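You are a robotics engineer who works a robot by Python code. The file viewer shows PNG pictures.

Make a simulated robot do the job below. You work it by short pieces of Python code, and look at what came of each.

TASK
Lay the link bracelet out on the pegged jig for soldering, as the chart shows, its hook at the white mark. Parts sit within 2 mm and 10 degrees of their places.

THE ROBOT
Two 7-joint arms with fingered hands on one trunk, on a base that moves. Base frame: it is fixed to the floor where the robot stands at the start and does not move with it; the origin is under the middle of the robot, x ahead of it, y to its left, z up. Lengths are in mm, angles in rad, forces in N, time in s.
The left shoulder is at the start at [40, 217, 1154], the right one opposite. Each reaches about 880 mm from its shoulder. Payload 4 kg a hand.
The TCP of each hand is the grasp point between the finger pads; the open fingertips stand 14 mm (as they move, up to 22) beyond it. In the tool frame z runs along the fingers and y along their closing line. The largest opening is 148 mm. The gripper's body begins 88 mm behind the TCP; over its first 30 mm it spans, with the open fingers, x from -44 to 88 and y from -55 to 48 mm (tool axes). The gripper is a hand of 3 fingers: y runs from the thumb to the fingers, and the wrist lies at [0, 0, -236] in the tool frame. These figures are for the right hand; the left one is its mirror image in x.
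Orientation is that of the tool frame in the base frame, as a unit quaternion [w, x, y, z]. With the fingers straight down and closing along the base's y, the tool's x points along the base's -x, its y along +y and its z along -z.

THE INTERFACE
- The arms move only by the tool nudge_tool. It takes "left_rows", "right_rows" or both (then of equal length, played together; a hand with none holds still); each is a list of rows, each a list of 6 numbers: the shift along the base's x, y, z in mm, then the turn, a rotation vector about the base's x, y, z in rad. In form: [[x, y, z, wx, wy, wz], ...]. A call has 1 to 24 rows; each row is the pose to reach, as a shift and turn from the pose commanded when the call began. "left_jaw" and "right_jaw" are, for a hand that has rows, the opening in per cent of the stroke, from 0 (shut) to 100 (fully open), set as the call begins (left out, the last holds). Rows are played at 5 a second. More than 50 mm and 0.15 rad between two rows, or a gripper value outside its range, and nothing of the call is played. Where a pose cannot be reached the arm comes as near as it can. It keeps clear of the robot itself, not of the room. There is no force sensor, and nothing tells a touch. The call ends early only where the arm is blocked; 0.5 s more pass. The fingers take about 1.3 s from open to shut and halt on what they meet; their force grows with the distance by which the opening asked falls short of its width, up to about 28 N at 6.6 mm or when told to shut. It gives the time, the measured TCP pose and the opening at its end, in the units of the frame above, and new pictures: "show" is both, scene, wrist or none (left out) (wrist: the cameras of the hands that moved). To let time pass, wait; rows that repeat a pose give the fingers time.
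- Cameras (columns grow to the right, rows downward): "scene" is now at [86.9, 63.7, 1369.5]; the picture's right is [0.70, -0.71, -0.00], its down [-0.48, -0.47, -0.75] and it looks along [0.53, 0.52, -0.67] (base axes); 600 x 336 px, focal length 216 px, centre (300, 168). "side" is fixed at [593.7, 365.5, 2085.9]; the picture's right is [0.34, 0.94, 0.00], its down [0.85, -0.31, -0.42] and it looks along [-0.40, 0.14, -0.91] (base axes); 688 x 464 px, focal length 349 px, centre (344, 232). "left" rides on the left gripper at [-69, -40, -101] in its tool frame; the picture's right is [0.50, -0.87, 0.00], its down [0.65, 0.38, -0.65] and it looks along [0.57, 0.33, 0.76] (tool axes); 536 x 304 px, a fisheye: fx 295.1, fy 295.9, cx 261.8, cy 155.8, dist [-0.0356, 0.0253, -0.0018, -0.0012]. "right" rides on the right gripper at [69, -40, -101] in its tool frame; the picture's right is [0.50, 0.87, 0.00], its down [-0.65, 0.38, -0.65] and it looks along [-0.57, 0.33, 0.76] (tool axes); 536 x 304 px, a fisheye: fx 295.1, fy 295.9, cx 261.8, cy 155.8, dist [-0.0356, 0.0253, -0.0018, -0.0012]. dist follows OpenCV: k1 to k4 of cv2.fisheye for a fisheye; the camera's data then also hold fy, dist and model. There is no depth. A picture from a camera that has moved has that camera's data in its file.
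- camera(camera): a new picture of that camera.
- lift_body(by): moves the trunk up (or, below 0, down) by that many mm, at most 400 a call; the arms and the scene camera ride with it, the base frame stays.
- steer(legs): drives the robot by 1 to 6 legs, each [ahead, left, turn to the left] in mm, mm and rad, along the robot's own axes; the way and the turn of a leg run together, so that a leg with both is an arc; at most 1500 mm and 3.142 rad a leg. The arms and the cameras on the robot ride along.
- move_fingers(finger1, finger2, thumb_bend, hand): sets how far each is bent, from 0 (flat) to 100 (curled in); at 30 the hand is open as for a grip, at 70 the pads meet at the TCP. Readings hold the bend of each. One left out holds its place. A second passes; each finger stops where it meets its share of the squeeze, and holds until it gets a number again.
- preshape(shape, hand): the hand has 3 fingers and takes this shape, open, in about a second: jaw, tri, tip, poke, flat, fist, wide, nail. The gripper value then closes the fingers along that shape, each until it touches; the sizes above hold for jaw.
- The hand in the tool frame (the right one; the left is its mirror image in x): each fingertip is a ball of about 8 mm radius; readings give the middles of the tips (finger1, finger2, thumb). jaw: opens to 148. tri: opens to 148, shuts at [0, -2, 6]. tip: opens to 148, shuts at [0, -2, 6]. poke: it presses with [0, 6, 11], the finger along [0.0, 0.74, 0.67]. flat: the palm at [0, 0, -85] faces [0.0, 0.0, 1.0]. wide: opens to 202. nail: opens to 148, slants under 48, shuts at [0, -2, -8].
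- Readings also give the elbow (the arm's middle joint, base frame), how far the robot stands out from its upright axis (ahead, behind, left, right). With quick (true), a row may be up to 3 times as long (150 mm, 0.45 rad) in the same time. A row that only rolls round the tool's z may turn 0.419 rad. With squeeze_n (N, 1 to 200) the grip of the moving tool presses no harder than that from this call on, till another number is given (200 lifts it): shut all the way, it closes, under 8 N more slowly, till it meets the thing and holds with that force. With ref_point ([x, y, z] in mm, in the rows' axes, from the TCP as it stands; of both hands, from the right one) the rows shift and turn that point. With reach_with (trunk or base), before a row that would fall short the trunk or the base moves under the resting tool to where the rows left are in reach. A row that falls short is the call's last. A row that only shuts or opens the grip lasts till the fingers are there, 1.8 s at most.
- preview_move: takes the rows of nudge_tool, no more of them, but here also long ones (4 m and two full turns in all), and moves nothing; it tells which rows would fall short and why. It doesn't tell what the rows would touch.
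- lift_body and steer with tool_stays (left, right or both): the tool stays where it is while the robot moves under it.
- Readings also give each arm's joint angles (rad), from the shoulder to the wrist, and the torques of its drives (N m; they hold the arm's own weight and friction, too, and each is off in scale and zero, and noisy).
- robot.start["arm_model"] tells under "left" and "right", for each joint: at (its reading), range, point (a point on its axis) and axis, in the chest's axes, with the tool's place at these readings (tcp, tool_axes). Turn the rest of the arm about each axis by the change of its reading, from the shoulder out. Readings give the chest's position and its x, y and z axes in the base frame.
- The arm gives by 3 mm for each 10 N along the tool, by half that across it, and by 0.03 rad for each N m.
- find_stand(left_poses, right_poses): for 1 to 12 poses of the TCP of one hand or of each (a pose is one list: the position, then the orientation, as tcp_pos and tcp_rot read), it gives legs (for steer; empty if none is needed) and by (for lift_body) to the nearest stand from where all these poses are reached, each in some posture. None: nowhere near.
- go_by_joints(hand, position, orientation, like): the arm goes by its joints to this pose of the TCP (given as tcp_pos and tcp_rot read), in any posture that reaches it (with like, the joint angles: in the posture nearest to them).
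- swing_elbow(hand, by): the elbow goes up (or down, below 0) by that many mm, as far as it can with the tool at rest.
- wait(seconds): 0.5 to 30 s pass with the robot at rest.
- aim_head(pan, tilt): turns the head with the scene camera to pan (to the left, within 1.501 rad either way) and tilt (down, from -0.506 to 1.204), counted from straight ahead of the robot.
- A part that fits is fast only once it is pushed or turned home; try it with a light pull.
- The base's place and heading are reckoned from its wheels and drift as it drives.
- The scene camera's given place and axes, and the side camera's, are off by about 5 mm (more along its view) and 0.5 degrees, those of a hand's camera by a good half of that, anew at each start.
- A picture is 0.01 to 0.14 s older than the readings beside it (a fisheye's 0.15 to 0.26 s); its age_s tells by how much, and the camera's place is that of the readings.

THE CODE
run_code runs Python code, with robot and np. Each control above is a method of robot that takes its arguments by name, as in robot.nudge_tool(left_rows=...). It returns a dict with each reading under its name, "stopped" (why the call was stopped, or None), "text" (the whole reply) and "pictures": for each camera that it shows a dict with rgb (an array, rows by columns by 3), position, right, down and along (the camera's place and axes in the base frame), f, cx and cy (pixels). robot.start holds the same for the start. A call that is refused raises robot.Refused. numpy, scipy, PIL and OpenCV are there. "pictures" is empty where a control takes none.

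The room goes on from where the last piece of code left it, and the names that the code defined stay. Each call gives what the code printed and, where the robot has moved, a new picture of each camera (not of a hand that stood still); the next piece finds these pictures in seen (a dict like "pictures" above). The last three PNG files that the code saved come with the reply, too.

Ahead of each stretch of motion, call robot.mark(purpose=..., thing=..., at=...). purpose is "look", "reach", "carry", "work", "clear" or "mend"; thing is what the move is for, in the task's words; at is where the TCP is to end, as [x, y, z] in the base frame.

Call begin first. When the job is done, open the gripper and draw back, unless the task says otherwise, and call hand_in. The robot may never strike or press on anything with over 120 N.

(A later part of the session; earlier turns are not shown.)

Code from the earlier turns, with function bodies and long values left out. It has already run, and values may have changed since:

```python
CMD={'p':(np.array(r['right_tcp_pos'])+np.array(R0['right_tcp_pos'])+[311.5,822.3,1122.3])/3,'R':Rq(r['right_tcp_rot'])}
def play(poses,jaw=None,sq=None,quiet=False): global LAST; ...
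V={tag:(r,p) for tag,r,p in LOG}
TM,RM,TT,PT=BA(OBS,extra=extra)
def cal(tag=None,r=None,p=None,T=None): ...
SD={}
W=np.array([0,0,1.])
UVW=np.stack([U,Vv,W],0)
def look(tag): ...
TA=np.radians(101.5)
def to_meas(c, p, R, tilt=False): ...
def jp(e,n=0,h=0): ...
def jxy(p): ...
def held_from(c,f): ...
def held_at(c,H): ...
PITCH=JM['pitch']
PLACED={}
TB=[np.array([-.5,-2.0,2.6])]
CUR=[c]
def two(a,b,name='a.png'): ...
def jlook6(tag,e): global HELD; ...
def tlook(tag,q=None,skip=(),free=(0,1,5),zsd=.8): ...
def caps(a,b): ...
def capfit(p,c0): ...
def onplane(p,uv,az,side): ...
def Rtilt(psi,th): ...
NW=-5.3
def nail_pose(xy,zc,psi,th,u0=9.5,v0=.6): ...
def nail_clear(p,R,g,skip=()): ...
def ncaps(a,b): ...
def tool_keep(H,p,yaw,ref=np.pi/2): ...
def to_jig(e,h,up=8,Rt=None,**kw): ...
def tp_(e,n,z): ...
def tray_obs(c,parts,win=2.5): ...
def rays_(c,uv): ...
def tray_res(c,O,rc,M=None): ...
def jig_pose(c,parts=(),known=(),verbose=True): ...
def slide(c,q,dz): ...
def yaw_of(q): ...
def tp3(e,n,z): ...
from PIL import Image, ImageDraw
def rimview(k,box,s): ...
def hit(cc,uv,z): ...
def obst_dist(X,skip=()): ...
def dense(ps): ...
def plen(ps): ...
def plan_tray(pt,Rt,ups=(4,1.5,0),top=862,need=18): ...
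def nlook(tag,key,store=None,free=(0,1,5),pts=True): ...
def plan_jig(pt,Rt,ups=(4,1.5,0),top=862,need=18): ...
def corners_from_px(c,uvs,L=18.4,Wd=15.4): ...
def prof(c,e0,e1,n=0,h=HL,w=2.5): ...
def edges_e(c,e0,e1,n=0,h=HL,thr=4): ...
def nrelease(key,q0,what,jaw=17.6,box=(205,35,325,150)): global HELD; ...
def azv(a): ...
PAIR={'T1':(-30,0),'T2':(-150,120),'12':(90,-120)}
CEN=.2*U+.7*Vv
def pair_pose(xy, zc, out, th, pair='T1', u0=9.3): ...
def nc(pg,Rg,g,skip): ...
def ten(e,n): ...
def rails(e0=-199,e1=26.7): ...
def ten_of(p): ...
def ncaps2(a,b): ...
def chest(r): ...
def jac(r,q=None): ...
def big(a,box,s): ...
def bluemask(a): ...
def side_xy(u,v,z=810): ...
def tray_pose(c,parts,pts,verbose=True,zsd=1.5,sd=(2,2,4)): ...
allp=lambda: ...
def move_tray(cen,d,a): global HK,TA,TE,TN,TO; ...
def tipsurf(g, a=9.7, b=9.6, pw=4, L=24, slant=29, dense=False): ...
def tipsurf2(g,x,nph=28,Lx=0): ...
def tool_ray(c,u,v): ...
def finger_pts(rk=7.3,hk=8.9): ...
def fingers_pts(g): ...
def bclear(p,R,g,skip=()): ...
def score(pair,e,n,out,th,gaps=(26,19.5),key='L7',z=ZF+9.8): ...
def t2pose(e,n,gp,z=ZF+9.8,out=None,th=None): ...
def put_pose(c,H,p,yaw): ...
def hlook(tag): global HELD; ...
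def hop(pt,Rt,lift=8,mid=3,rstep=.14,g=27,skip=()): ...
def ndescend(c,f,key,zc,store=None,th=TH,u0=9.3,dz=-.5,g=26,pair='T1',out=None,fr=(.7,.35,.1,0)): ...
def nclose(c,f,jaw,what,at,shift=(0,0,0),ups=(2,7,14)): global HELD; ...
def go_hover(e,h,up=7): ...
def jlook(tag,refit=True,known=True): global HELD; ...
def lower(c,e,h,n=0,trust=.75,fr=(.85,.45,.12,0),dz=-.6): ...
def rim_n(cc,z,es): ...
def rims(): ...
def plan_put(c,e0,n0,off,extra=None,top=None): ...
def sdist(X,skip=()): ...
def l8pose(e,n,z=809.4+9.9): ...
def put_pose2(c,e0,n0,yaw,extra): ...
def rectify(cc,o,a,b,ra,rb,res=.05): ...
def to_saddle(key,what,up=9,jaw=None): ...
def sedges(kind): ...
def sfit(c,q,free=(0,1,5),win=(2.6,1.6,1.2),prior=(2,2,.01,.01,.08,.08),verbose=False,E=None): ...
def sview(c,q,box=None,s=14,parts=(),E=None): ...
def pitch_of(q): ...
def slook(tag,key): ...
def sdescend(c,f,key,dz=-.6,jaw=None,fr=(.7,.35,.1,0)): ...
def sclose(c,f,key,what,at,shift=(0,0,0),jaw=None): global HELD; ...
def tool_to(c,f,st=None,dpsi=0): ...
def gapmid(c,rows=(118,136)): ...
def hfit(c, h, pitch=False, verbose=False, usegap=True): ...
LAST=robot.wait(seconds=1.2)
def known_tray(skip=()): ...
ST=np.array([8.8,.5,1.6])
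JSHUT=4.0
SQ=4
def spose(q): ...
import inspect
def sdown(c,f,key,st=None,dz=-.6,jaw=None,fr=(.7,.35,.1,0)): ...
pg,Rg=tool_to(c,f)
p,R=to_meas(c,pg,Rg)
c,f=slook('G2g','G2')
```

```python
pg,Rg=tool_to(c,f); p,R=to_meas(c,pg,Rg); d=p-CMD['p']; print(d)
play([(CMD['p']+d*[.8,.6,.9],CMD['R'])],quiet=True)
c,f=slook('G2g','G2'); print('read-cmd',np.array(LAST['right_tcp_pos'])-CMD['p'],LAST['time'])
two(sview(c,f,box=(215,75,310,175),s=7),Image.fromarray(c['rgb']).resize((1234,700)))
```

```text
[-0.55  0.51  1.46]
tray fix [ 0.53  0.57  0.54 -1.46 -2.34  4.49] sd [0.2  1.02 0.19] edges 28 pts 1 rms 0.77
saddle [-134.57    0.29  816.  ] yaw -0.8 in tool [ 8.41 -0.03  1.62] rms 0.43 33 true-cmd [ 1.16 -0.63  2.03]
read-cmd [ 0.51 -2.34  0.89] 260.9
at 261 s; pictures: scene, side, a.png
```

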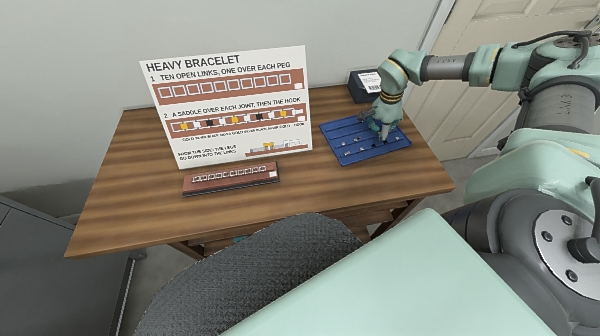

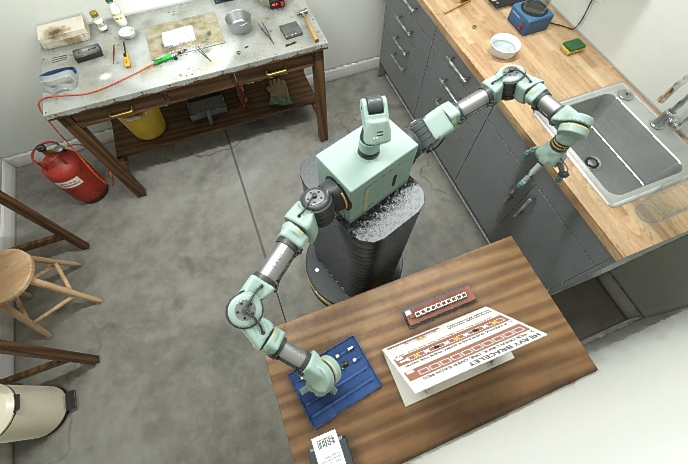

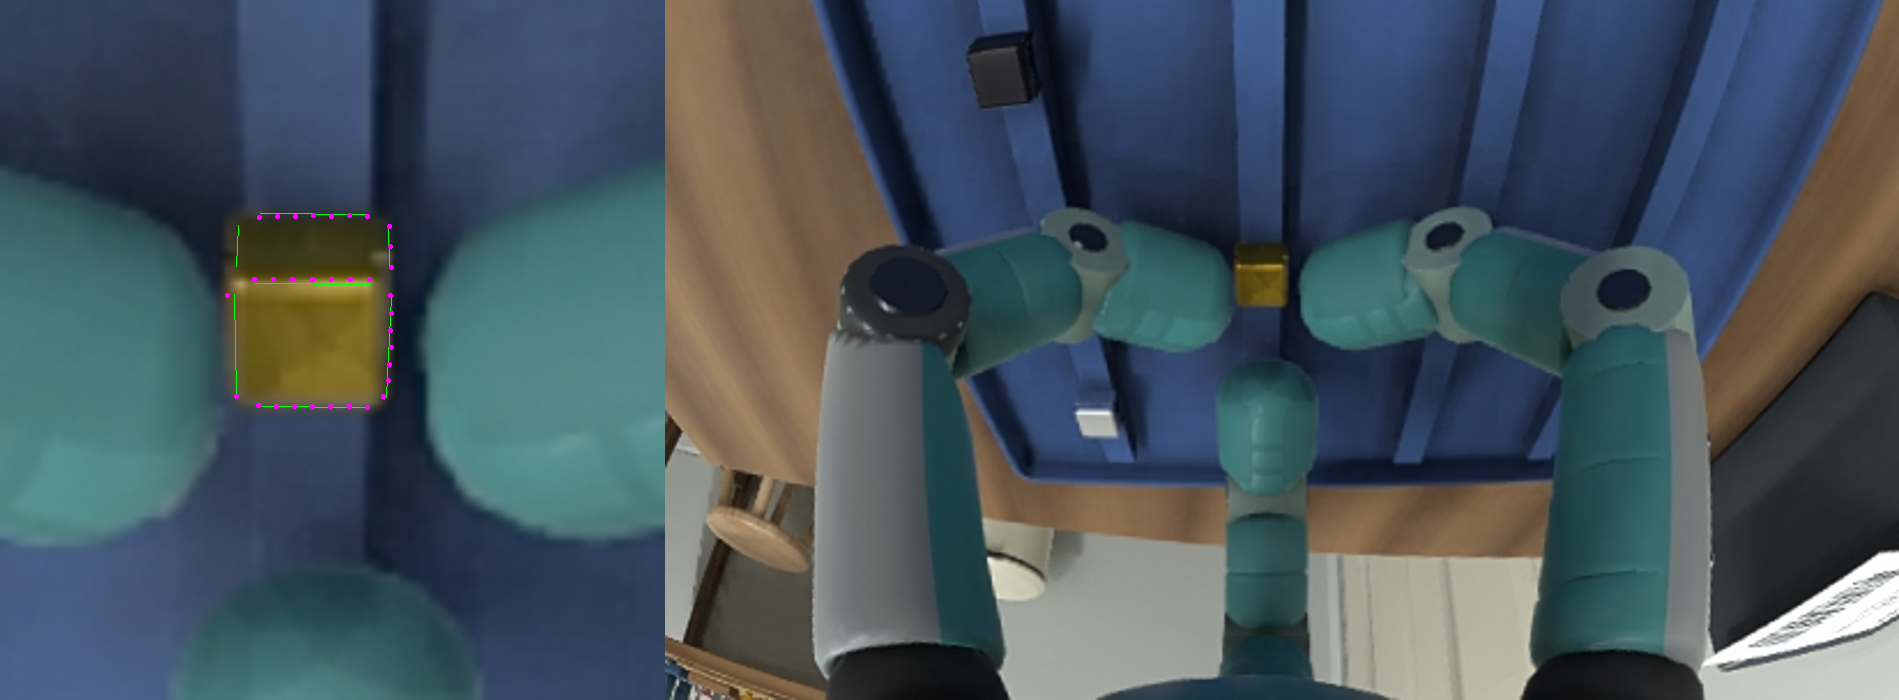

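```python
SD['G2']=dict(SD['G2'],p=f['p'],R=f['R']); f0=f; c0=c
play([(CMD['p'],CMD['R'])],jaw=JSHUT,sq=SQ)
c,f=slook('G2c','G2'); print(LAST['right_finger_gap'],np.array(LAST['right_fingertips'])@UVW.T,LAST['right_bend'])
two(sview(c,f,box=(215,75,310,175),s=7),Image.fromarray(c['rgb']).resize((1234,700)))
```

```text
t 262.0 tcp [531.3, 303.2, 817.9] err [ 0.41 -2.34  1.09] rot err(mrad) [-6.  3. -2.] gap 9.7 stopped None
tray fix [-0.09  0.13  0.99 -1.18 -2.08  4.76] sd [0.2  0.99 0.2 ] edges 27 pts 1 rms 0.75
saddle [-135.76   -0.7   816.  ] yaw -17.3 in tool [ 7.62 -0.67  2.35] rms 0.43 24 true-cmd [ 0.88 -0.99  2.63]
9.7 [[  3.89  12.06  -7.8 ]
 [ -9.91  -0.64 -10.7 ]
 [  6.65 -10.71  -7.9 ]] [73.0, 74.0, 61.0]
at 262 s; pictures: scene, right, side, a.png
```

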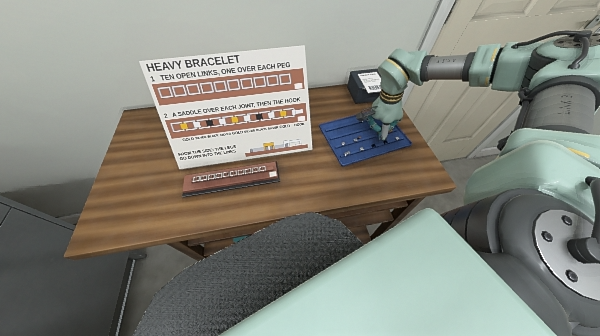

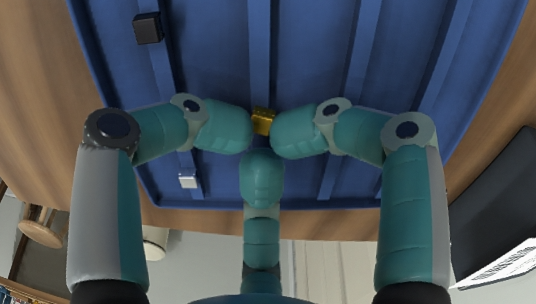

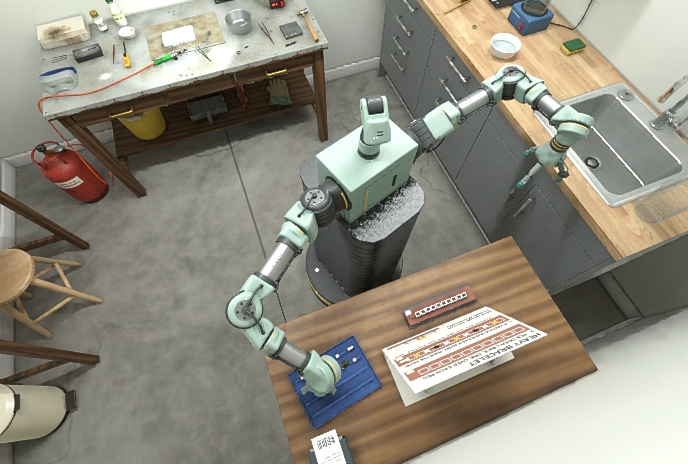

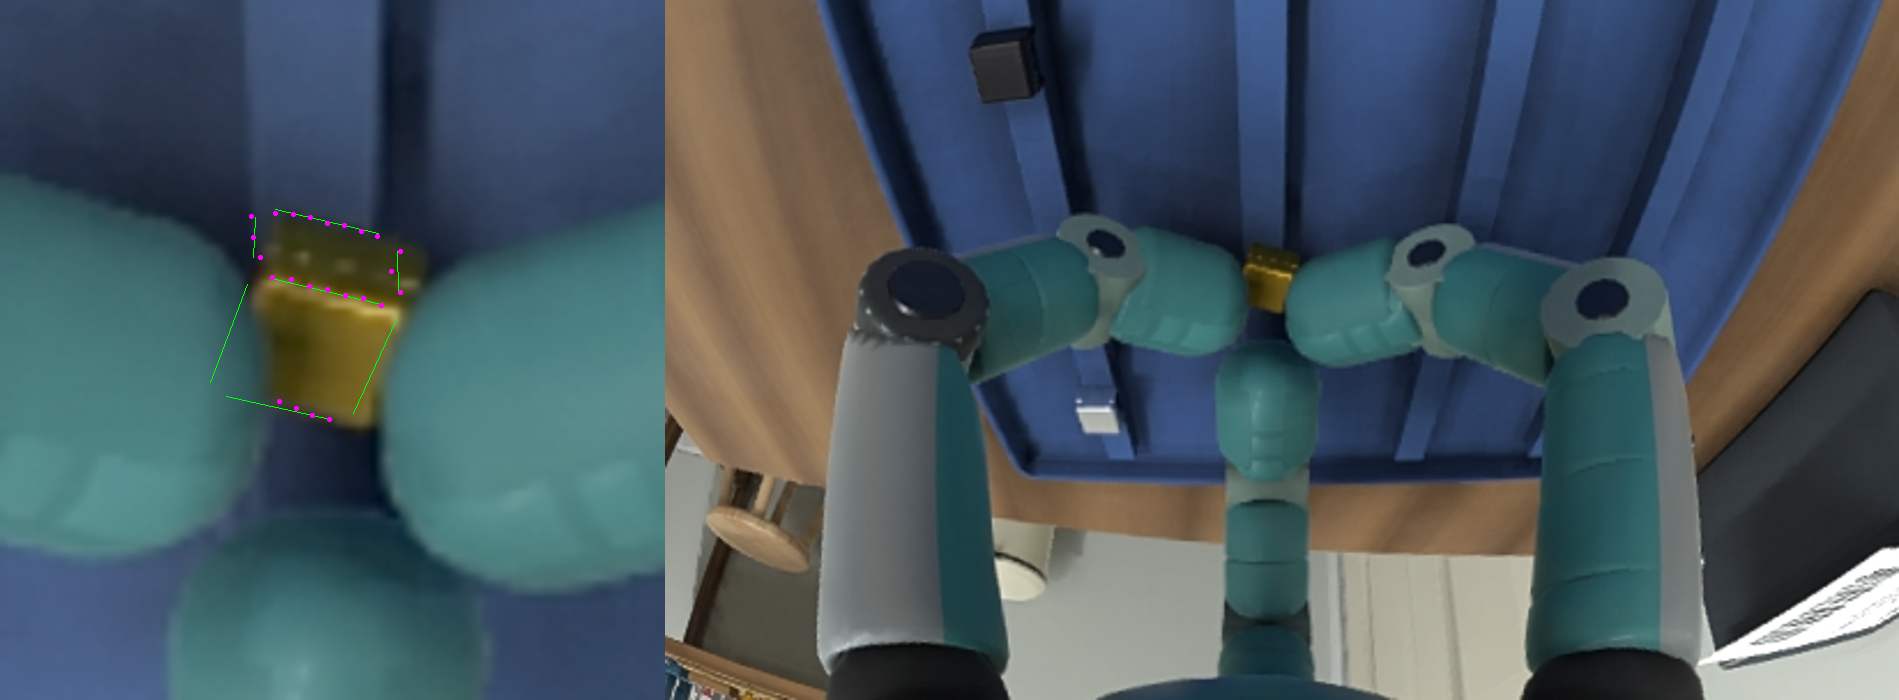

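```python
c1=c
LAST=robot.wait(seconds=2)
c,f=slook('G2c','G2'); print(LAST['right_finger_gap'],np.array(LAST['right_fingertips'])@UVW.T,LAST['right_bend'])
def zoom(c,box=(225,85,300,160),s=10,g=.8): 
    return Image.fromarray(np.clip(c['rgb'].astype(float)**g*255**(1-g),0,255).astype(np.uint8)).crop(box).resize(((box[2]-box[0])*s,(box[3]-box[1])*s),Image.BICUBIC)
two(zoom(c1),zoom(c))
```

```text
(pictures until still: 8 )
tray fix [ 0.12  0.34  0.64 -0.91 -1.52  4.32] sd [0.2 1.  0.2] edges 26 pts 1 rms 0.77
saddle [-135.63   -0.48  816.  ] yaw -15.8 in tool [ 7.78 -0.48  2.38] rms 0.31 22 true-cmd [ 0.91 -1.01  2.67]
9.8 [[  5.43  10.99  -8.1 ]
 [ -9.91  -0.64 -10.7 ]
 [  6.65 -10.71  -7.9 ]] [73.0, 74.0, 61.0]
at 264 s; pictures: scene, side, a.png
```

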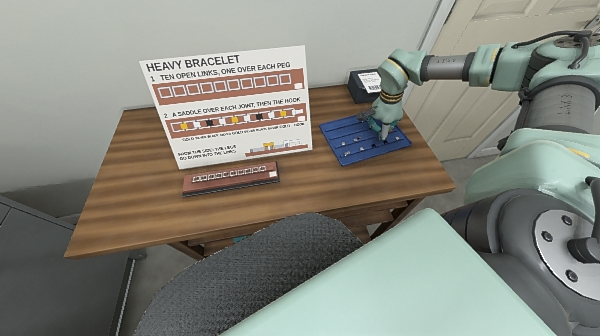

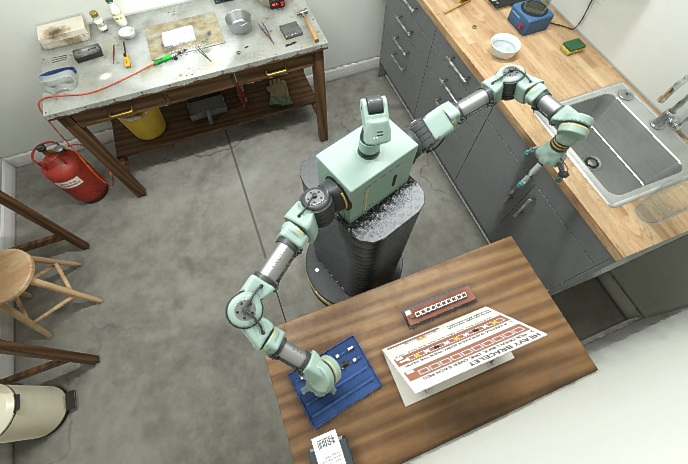

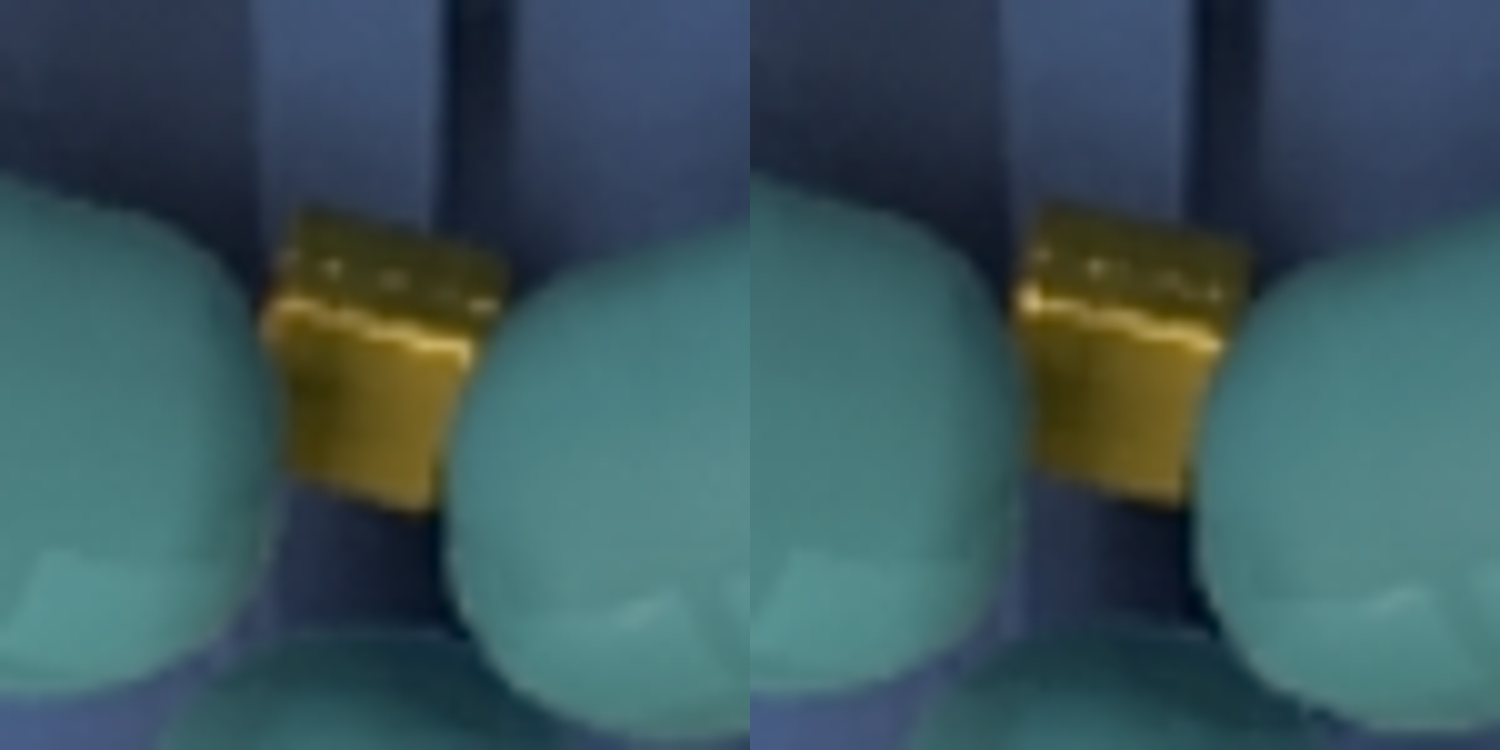

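```python
c2=c
LAST=robot.wait(seconds=3)
c,f=slook('G2c','G2'); print(LAST['right_finger_gap'],np.array(LAST['right_fingertips'])@UVW.T,LAST['right_bend'])
two(zoom(c2),zoom(c))
```

```text
(pictures until still: 9 )
tray fix [ 0.11  0.35  0.61 -0.88 -1.5   4.38] sd [0.2 1.  0.2] edges 26 pts 1 rms 0.78
saddle [-135.63   -0.46  816.  ] yaw -15.3 in tool [ 7.78 -0.46  2.38] rms 0.27 22 true-cmd [ 0.91 -1.01  2.67]
9.8 [[  5.43  10.99  -8.1 ]
 [ -9.91  -0.64 -10.7 ]
 [  6.65 -10.71  -7.9 ]] [73.0, 74.0, 61.0]
at 267 s; pictures: scene, side, a.png
```

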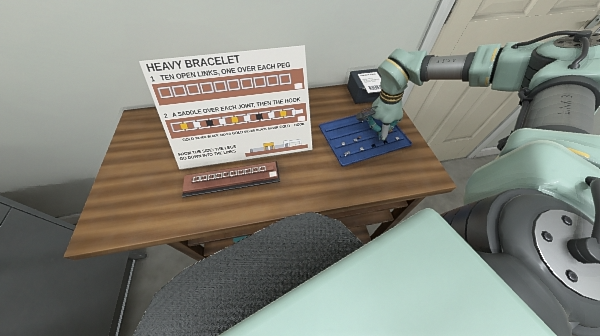

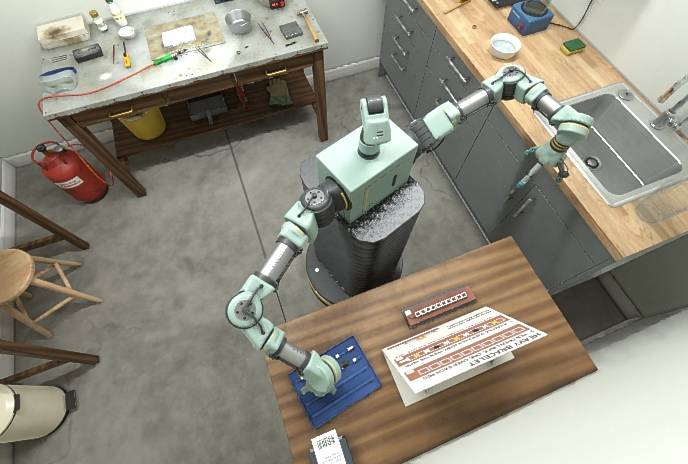

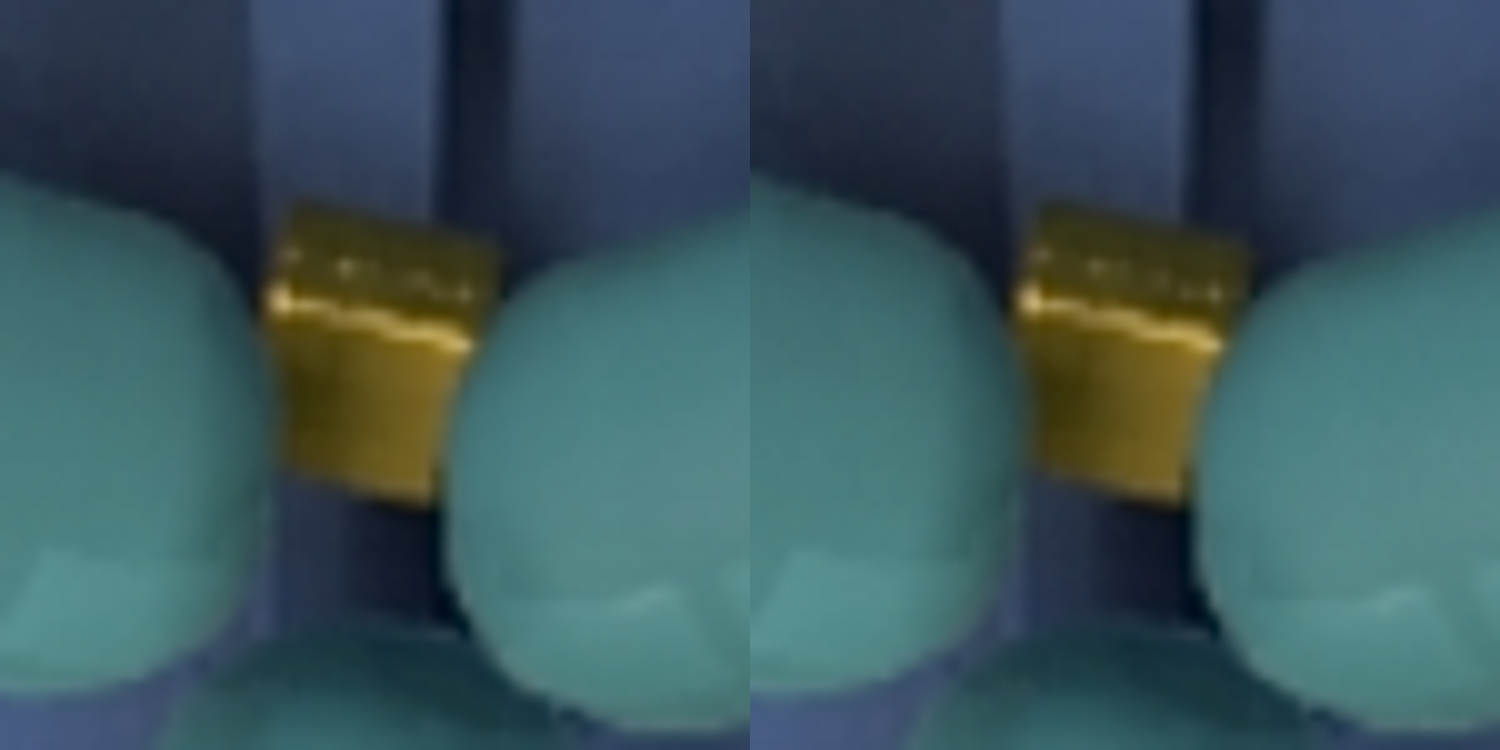

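```python
tags=list(V.keys())[-26:]
ims=[]
for tg in tags:
    r,p=V[tg]; t=np.array(r['right_fingertips'])@UVW.T
    print(tg,r['time'],r['right_finger_gap'],r['right_bend'],'f1',np.round(t[0],1),'th',np.round(t[2],1),'f2',np.round(t[1],1),r['right_tcp_pos'])
sel=[tg for tg in tags if 'G1' in tg or True][:18]
W_=6
rows_=[]
for i in range(0,len(sel),W_):
    row=[]
    for tg in sel[i:i+W_]:
        im=zoom(V[tg][1],(230,88,294,152),5); ImageDraw.Draw(im).text((4,4),tg,fill=(255,255,0)); row.append(np.array(im))
    while len(row)<W_: row.append(row[0]*0)
    rows_.append(np.hstack(row))
Image.fromarray(np.vstack(rows_)).save('a.png')
```

```text
128c 234.0 17.2 [71.0, 73.0, 59.0] f1 [ 6.9 14.8 -9.1] th [  9.1 -14.2  -7.6] f2 [-12.5  -0.4 -11.4] [555.6, 333.6, 814.3]
129l 235.1 16.6 [71.0, 73.0, 58.0] f1 [ 8.  14.7 -8.2] th [  9.1 -14.2  -7.6] f2 [-12.5  -0.4 -11.4] [555.2, 333.5, 827.0]
130hover 239.1 16.0 [71.0, 73.0, 59.0] f1 [ 8.5 13.8 -7.2] th [  9.1 -14.2  -7.6] f2 [-12.5  -0.4 -11.4] [435.3, 703.4, 837.1]
131seat 240.8 16.0 [71.0, 73.0, 59.0] f1 [ 8.5 13.8 -7.2] th [  9.1 -14.2  -7.6] f2 [-13.   -0.   -9.6] [436.6, 701.0, 832.4]
132seat 241.3 16.0 [71.0, 73.0, 59.0] f1 [ 8.5 13.8 -7.2] th [  8.3 -14.6  -8. ] f2 [-13.6   0.3  -9.9] [436.9, 700.9, 832.2]
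133seat 242.3 16.9 [71.0, 72.0, 59.0] f1 [ 7.6 15.2 -7.5] th [  9.1 -15.   -7.8] f2 [-13.6   0.3  -9.9] [436.1, 702.6, 831.8]
134rel 243.3 25.6 [68.0, 69.0, 56.0] f1 [10.4 18.2 -7.9] th [ 10.5 -18.2  -8.1] f2 [-20.8  -1.2  -9. ] [436.1, 702.9, 831.9]
135G1h 246.4 25.9 [68.0, 68.0, 56.0] f1 [10.4 18.2 -7.9] th [ 10.6 -19.5  -8.5] f2 [-21.3   0.5  -8.6] [523.6, 347.3, 827.2]
136G1g 247.7 16.4 [71.0, 71.0, 59.0] f1 [ 7.6 13.2 -8.1] th [  7.6 -13.7  -7.8] f2 [-16.   -0.6  -7.6] [521.7, 348.3, 815.4]
137G1c 249.5 8.7 [74.0, 75.0, 61.0] f1 [ 5.  10.5 -9.1] th [  6.4 -10.6  -7.9] f2 [ -7.8  -0.1 -11.1] [521.2, 348.6, 815.8]
138G1w 251.0 8.6 [73.0, 73.0, 61.0] f1 [ 3.6  9.4 -9.3] th [  6.4 -10.6  -7.9] f2 [-10.5  -0.6  -9.1] [521.1, 348.7, 815.8]
139G1o 252.0 17.8 [71.0, 71.0, 58.0] f1 [ 8.7 12.7 -7.7] th [  8.6 -14.4  -8.5] f2 [-16.3  -0.   -8.9] [521.1, 348.5, 815.4]
140G1g 252.8 17.4 [71.0, 71.0, 58.0] f1 [ 8.7 12.7 -7.7] th [  8.6 -14.4  -8.5] f2 [-16.4  -0.1  -7.7] [522.9, 347.6, 814.5]
141G1c 254.6 11.7 [73.0, 74.0, 60.0] f1 [ 5.6 11.2 -9. ] th [  6.  -10.8  -9.1] f2 [-9.9 -0.1 -9.9] [522.7, 347.4, 814.4]
142G1l 255.9 9.3 [73.0, 73.0, 61.0] f1 [ 6.5 10.4 -7.9] th [  5.7 -10.1  -9.1] f2 [-11.6  -0.8  -7.1] [524.7, 348.9, 827.3]
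143G1l2 255.9 9.3 [73.0, 73.0, 61.0] f1 [ 6.5 10.4 -7.9] th [  5.7 -10.1  -9.1] f2 [-11.6  -0.8  -7.1] [524.7, 348.9, 827.3]
144G1l2 255.9 9.3 [73.0, 73.0, 61.0] f1 [ 6.5 10.4 -7.9] th [  5.7 -10.1  -9.1] f2 [-11.6  -0.8  -7.1] [524.7, 348.9, 827.3]
145G1l2 255.9 9.3 [73.0, 73.0, 61.0] f1 [ 6.5 10.4 -7.9] th [  5.7 -10.1  -9.1] f2 [-11.6  -0.8  -7.1] [524.7, 348.9, 827.3]
146G1l3 257.1 11.6 [72.0, 72.0, 60.0] f1 [ 7.8 12.3 -7.9] th [  7.4 -11.2  -8.1] f2 [-13.8   0.6  -8.2] [524.6, 347.3, 827.8]
147G2h 258.4 17.0 [71.0, 71.0, 59.0] f1 [ 7.8 13.4 -7.8] th [  8.4 -14.4  -9. ] f2 [-17.4   0.2  -8.3] [530.4, 303.8, 824.1]
148G2g 259.6 17.0 [71.0, 71.0, 59.0] f1 [ 7.8 13.4 -7.8] th [  8.4 -14.4  -9. ] f2 [-17.4   0.2  -8.3] [531.6, 304.1, 814.3]
149G2g 260.2 17.0 [71.0, 71.0, 59.0] f1 [ 7.8 13.4 -7.8] th [  8.4 -14.4  -9. ] f2 [-17.4   0.2  -8.3] [531.2, 304.0, 817.2]
150G2g 260.9 17.0 [71.0, 71.0, 59.0] f1 [ 7.8 13.4 -7.8] th [  8.4 -14.4  -9. ] f2 [-17.4   0.2  -8.3] [531.4, 303.2, 817.7]
151G2c 262.0 9.7 [73.0, 74.0, 61.0] f1 [ 3.9 12.1 -7.8] th [  6.6 -10.7  -7.9] f2 [ -9.9  -0.6 -10.7] [531.3, 303.2, 817.9]
152G2c 264.0 9.8 [73.0, 74.0, 61.0] f1 [ 5.4 11.  -8.1] th [  6.6 -10.7  -7.9] f2 [ -9.9  -0.6 -10.7] [531.4, 303.2, 817.9]
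153G2c 267.0 9.8 [73.0, 74.0, 61.0] f1 [ 5.4 11.  -8.1] th [  6.6 -10.7  -7.9] f2 [ -9.9  -0.6 -10.7] [531.3, 303.2, 817.9]
at 267 s; pictures: a.png
```

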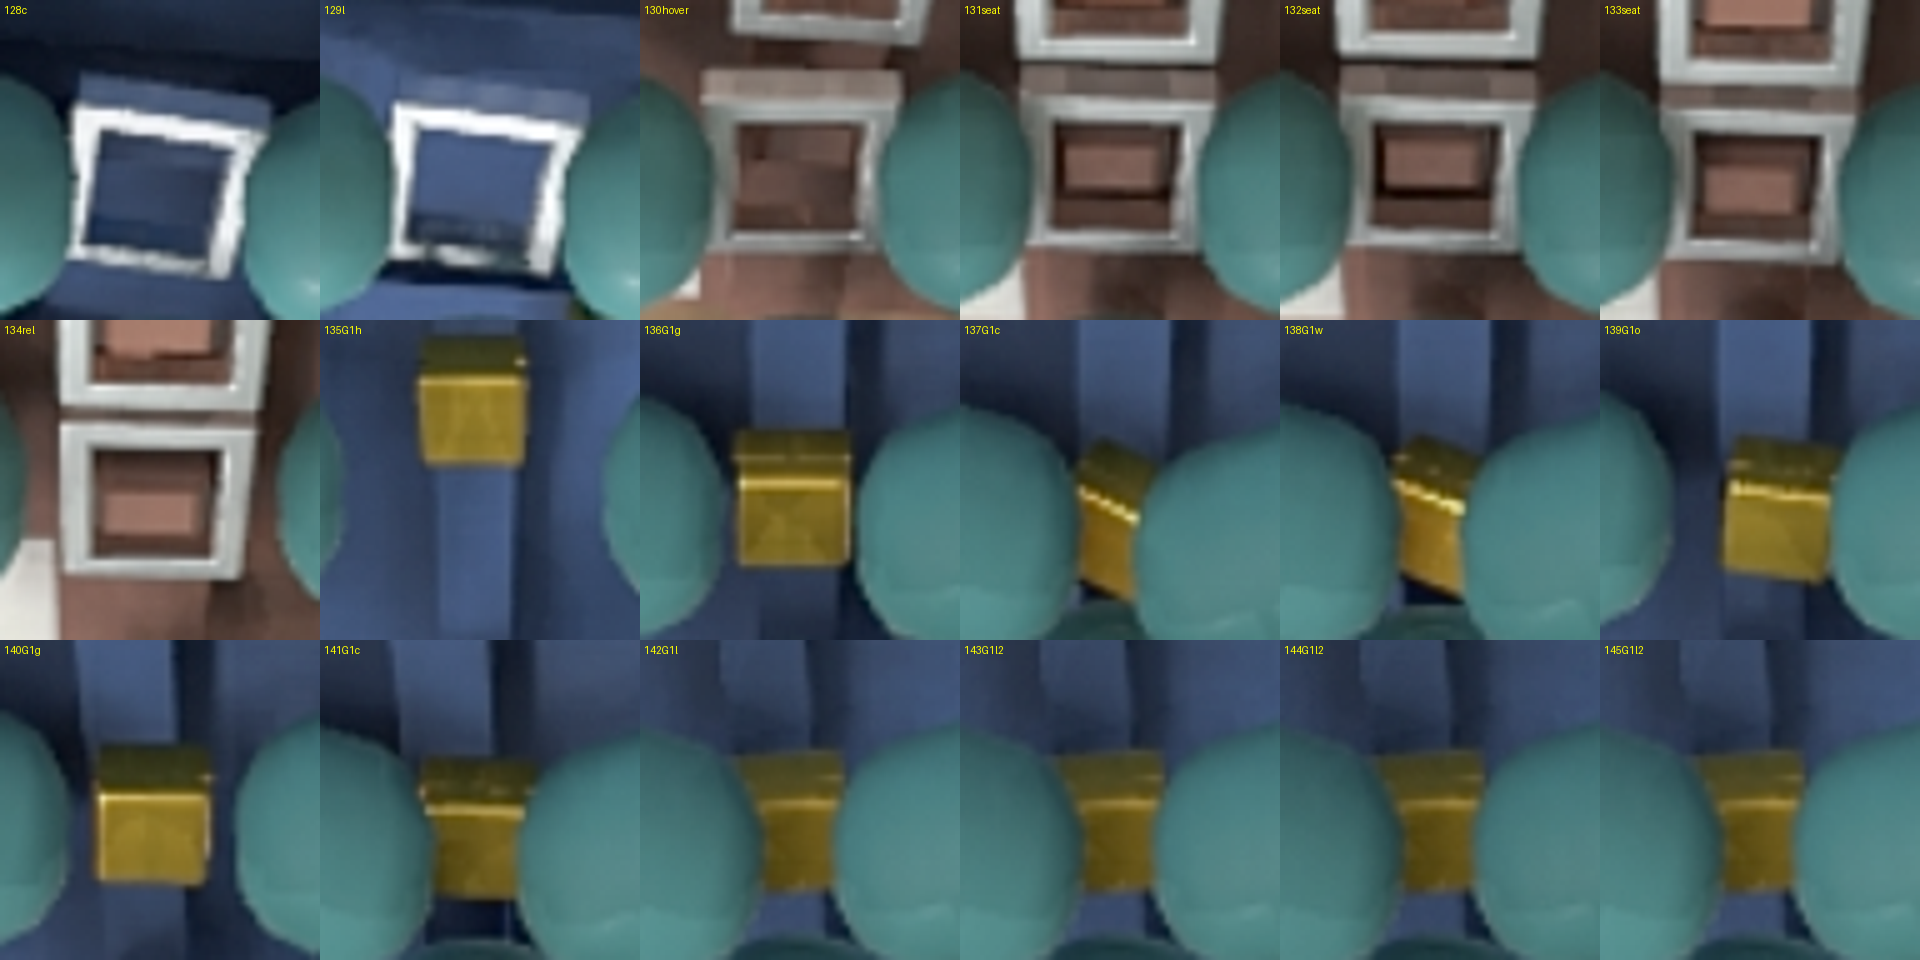

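```python
c3=c
play([(CMD['p'],CMD['R'])]*3,sq=1.5)
c,f=slook('G2c','G2'); print(LAST['right_finger_gap'],np.array(LAST['right_fingertips'])@UVW.T,LAST['right_bend'])
two(zoom(c3),zoom(c))
```

```text
t 268.1 tcp [531.4, 303.2, 817.9] err [ 0.51 -2.34  1.09] rot err(mrad) [-6.  3. -2.] gap 10.8 stopped None
tray fix [ 0.08  0.33  0.6  -0.81 -1.69  4.31] sd [0.2 1.  0.2] edges 26 pts 1 rms 0.79
saddle [-134.79    0.81  816.  ] yaw -1.3 in tool [8.65 0.83 2.22] rms 0.55 25 true-cmd [ 0.9  -1.05  2.65]
10.8 [[  7.34  12.09  -8.  ]
 [-11.76  -0.44  -8.5 ]
 [  6.65 -10.71  -7.9 ]] [72.0, 73.0, 60.0]
at 268 s; pictures: scene, side, a.png
```

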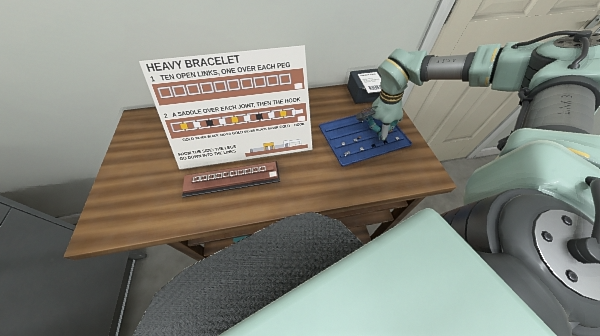

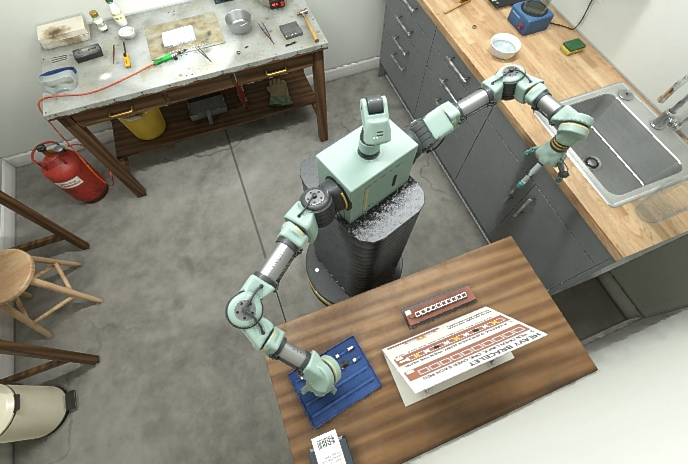

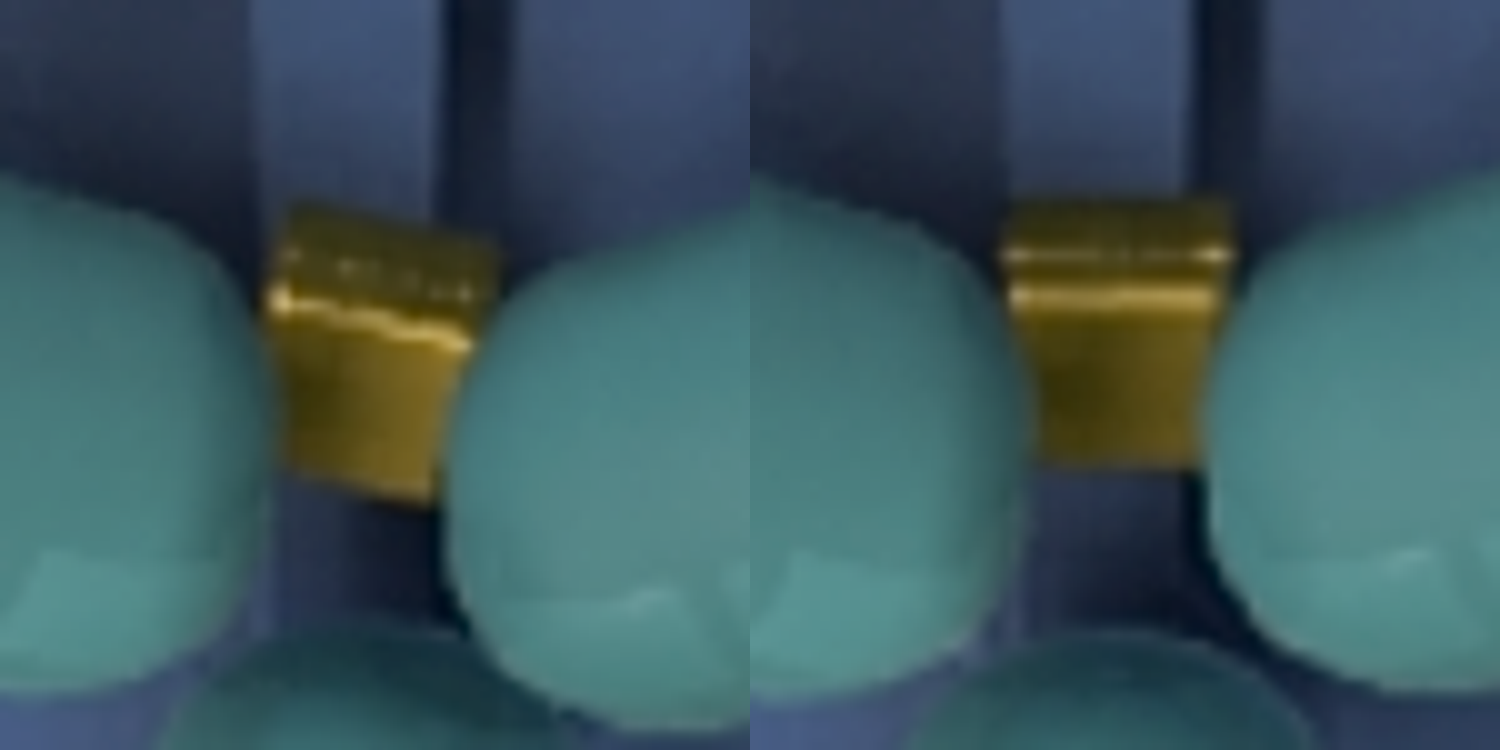

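```python
c4=c; f4=f
HELD=held_from(c,dict(f,kind='saddle'))
robot.mark(purpose="carry", thing="gold saddle to the last joint", at=[float(v) for v in jp(8.5*PITCH,0,10)])
p=CMD['p']; R=CMD['R']
play([(p+[0,0,a],R) for a in (1,2.5,4)])
def shlook(tag,pitch=True):
    c=look(tag); t,R=c['T']; c.update(cal(p=c,T=(CMD['p']+TB[0],R))); c=tray_pose(c,allp()+[held_at(c,HELD)],known_tray((CK[0],))); TB[0]=c['T'][0]-CMD['p']
    g=hfit(c,held_at(c,HELD),pitch=pitch,usegap=False,verbose=True); CUR[0]=c
    print('held at',ten_of(g['p']),'yaw',round((np.degrees(yaw_of(g)-TA)+90)%180-90,1),'pitch',round(pitch_of(g),1),'rms',round(g['rms'],2),'uvw',UVW@held_from(c,g)['p'],'true-cmd',TB[0],'gap',gapmid(c)); return c,g
CK=['G2']
c,g=shlook('G2l'); print(LAST['right_finger_gap'],np.array(LAST['right_fingertips'])@UVW.T)
two(zoom(c4),zoom(c))
```

```text
t 269.1 tcp [529.1, 303.4, 823.0] err [-1.79 -2.14  2.19] rot err(mrad) [-6.  3. -2.] gap 10.9 stopped None
(pictures until still: 8 )
tray fix [-0.56  0.35 -0.64  0.05 -1.73  4.64] sd [0.21 1.   0.23] edges 26 pts 1 rms 0.76
   edges {0: (7, -0.63), 1: (7, -0.21), 2: (7, 0.6), 3: (3, -0.85), 4: (3, 0.89)}
held at [-134.16    0.24  819.36] yaw -0.5 pitch -2.0 rms 0.65 uvw [8.82 0.75 2.2 ] true-cmd [ 0.34 -0.7   2.01] gap (np.float64(251.45999999999958), np.float64(269.9999999999985))
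10.9 [[  7.34  12.09  -8.  ]
 [-11.76  -0.44  -8.5 ]
 [  6.65 -10.71  -7.9 ]]
at 269 s; pictures: scene, right, side, a.png
```

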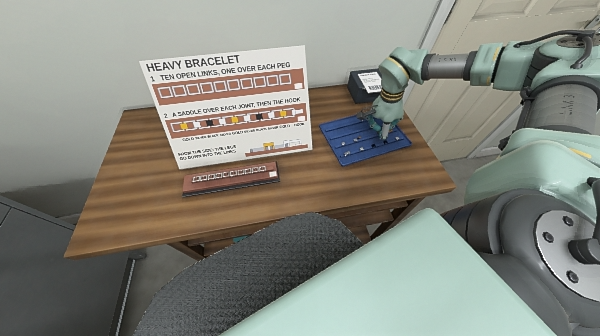

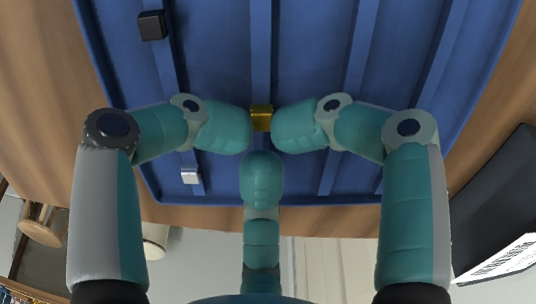

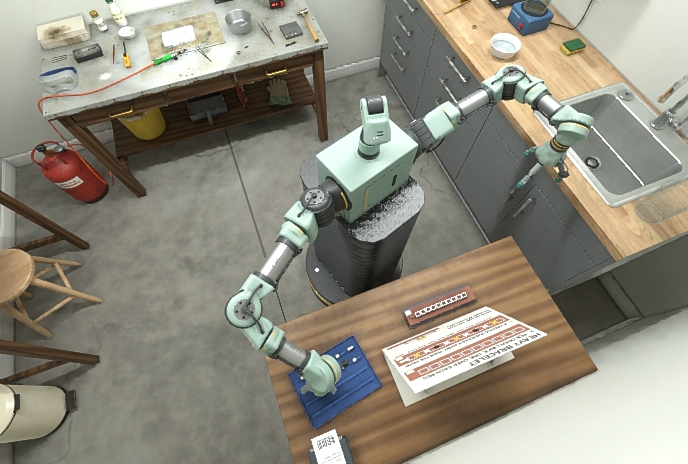

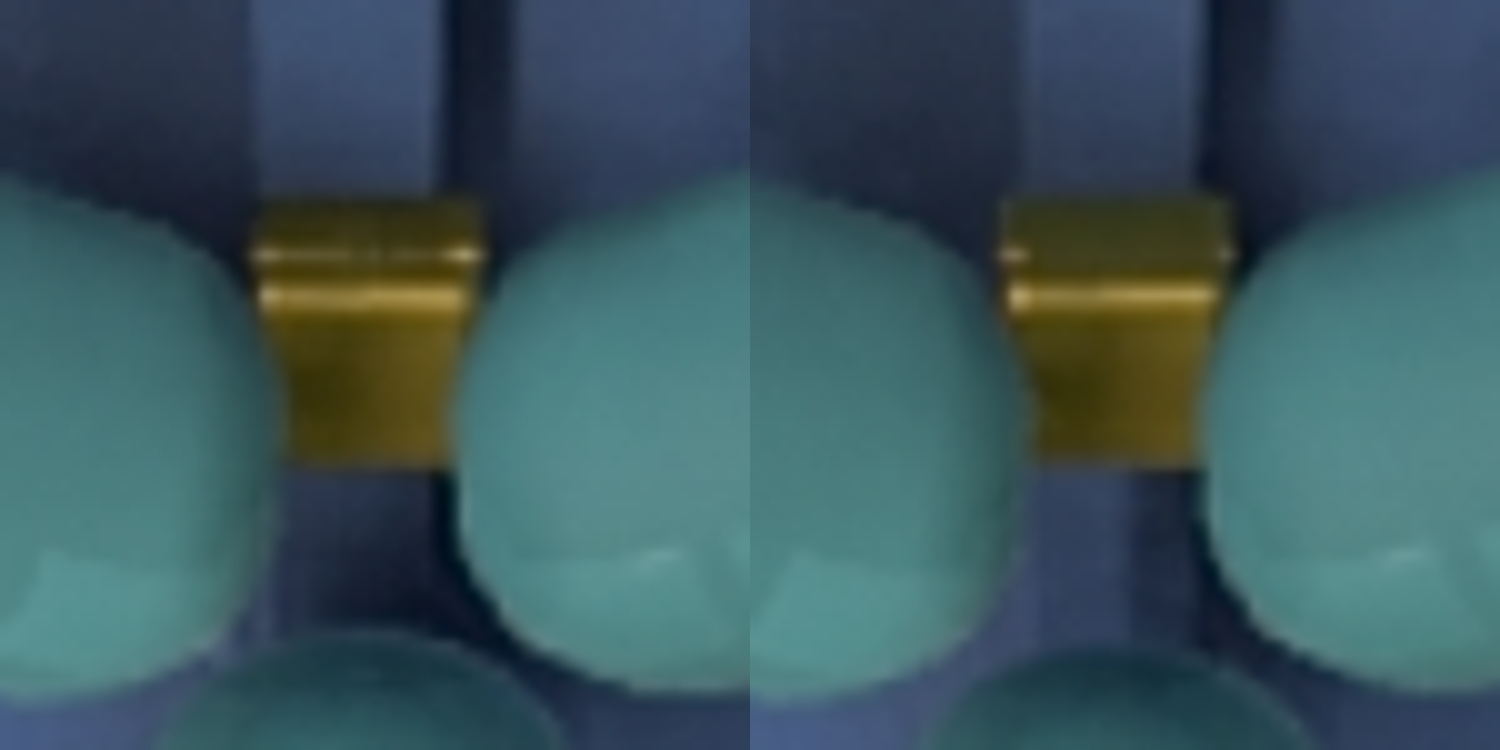

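```python
c5=c
LAST=robot.wait(seconds=1.5)
c,g=shlook('G2l'); print(LAST['right_finger_gap'],np.array(LAST['right_fingertips'])@UVW.T)
two(zoom(c5),zoom(c))
```

```text
tray fix [-0.3  -0.25  0.98  0.57 -1.29  3.91] sd [0.21 0.98 0.23] edges 27 pts 1 rms 0.74
   edges {0: (7, -0.58), 1: (7, -0.23), 2: (7, 0.71), 3: (3, -0.77), 4: (3, 0.85)}
held at [-134.33   -0.19  820.35] yaw -1.7 pitch -1.6 rms 0.65 uvw [8.84 0.66 2.2 ] true-cmd [ 0.05 -0.95  2.99] gap (np.float64(251.45999999999958), np.float64(269.9399999999985))
10.9 [[  7.34  12.09  -8.  ]
 [-11.76  -0.44  -8.5 ]
 [  6.65 -10.71  -7.9 ]]
at 271 s; pictures: scene, side, a.png
```

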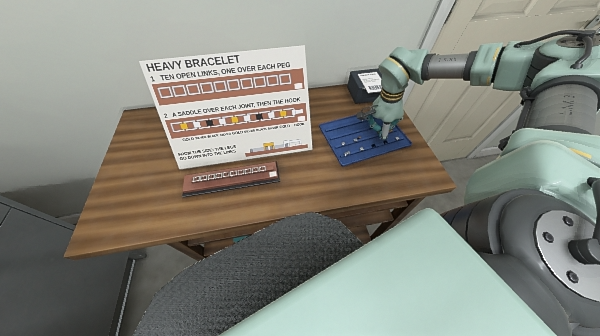

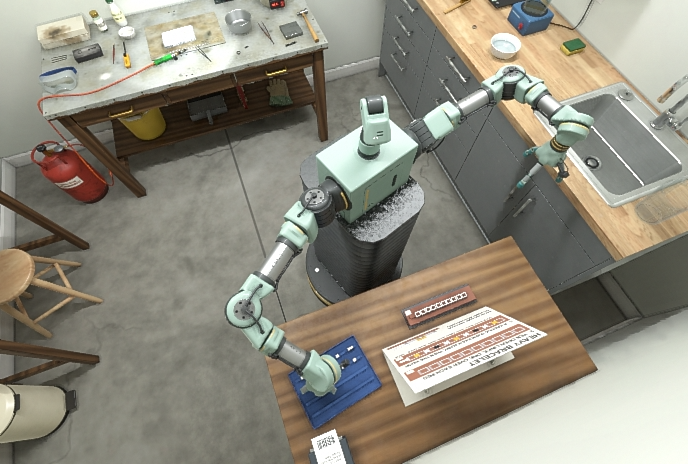

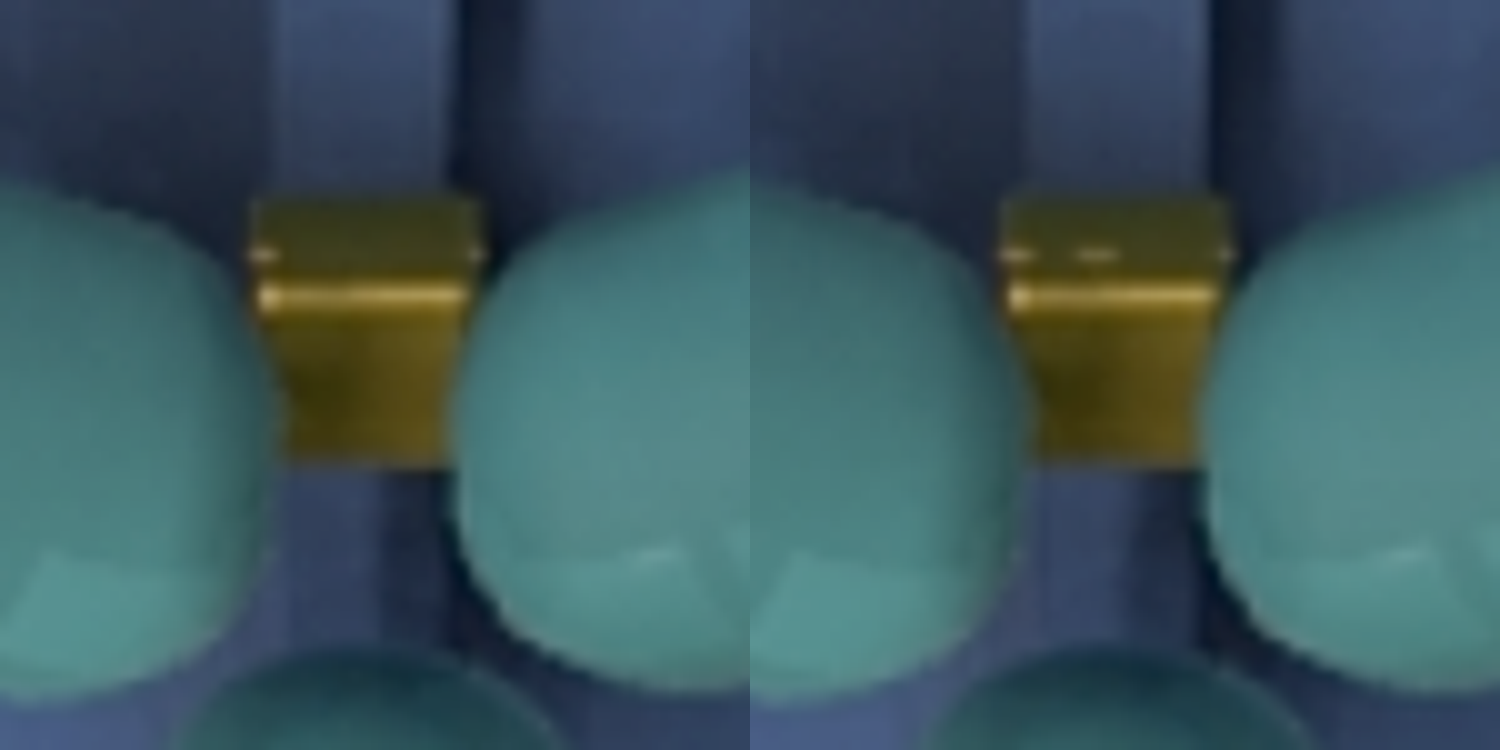

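```python
HELD=held_from(c,dict(g,R=held_at(c,HELD)['R']))
print({k:(np.round(jxy(q['p'])-[int(k[1])*PITCH,0,0],2).tolist(),q['dim']) for k,q in PLACED.items()})
```

```text
{'L9': ([-0.39, -0.36, 4.77], array([18.7 , 15.75,  2.55])), 'L8': ([0.38, -0.39, 4.7], array([18.7 , 15.75,  2.55])), 'L7': ([0.06, -0.43, 4.7], array([18.7 , 15.75,  2.55])), 'L6': ([-0.28, -0.36, 4.7], array([18.7 , 15.75,  2.55])), 'L5': ([0.44, -0.37, 4.7], array([18.7 , 15.75,  2.55])), 'L4': ([0.51, -0.37, 4.7], array([18.7 , 15.75,  2.55])), 'L3': ([-0.09, -0.48, 4.7], array([18.7 , 15.75,  2.55])), 'L2': ([0.72, -0.51, 4.7], array([18.7 , 15.75,  2.55])), 'L1': ([0.46, 0.06, 4.7], array([18.7 , 15.75,  2.55])), 'L0': ([0.78, 0.12, 4.7], array([18.7 , 15.75,  2.55]))}
at 271 s; pictures: none, as the robot has not moved
```

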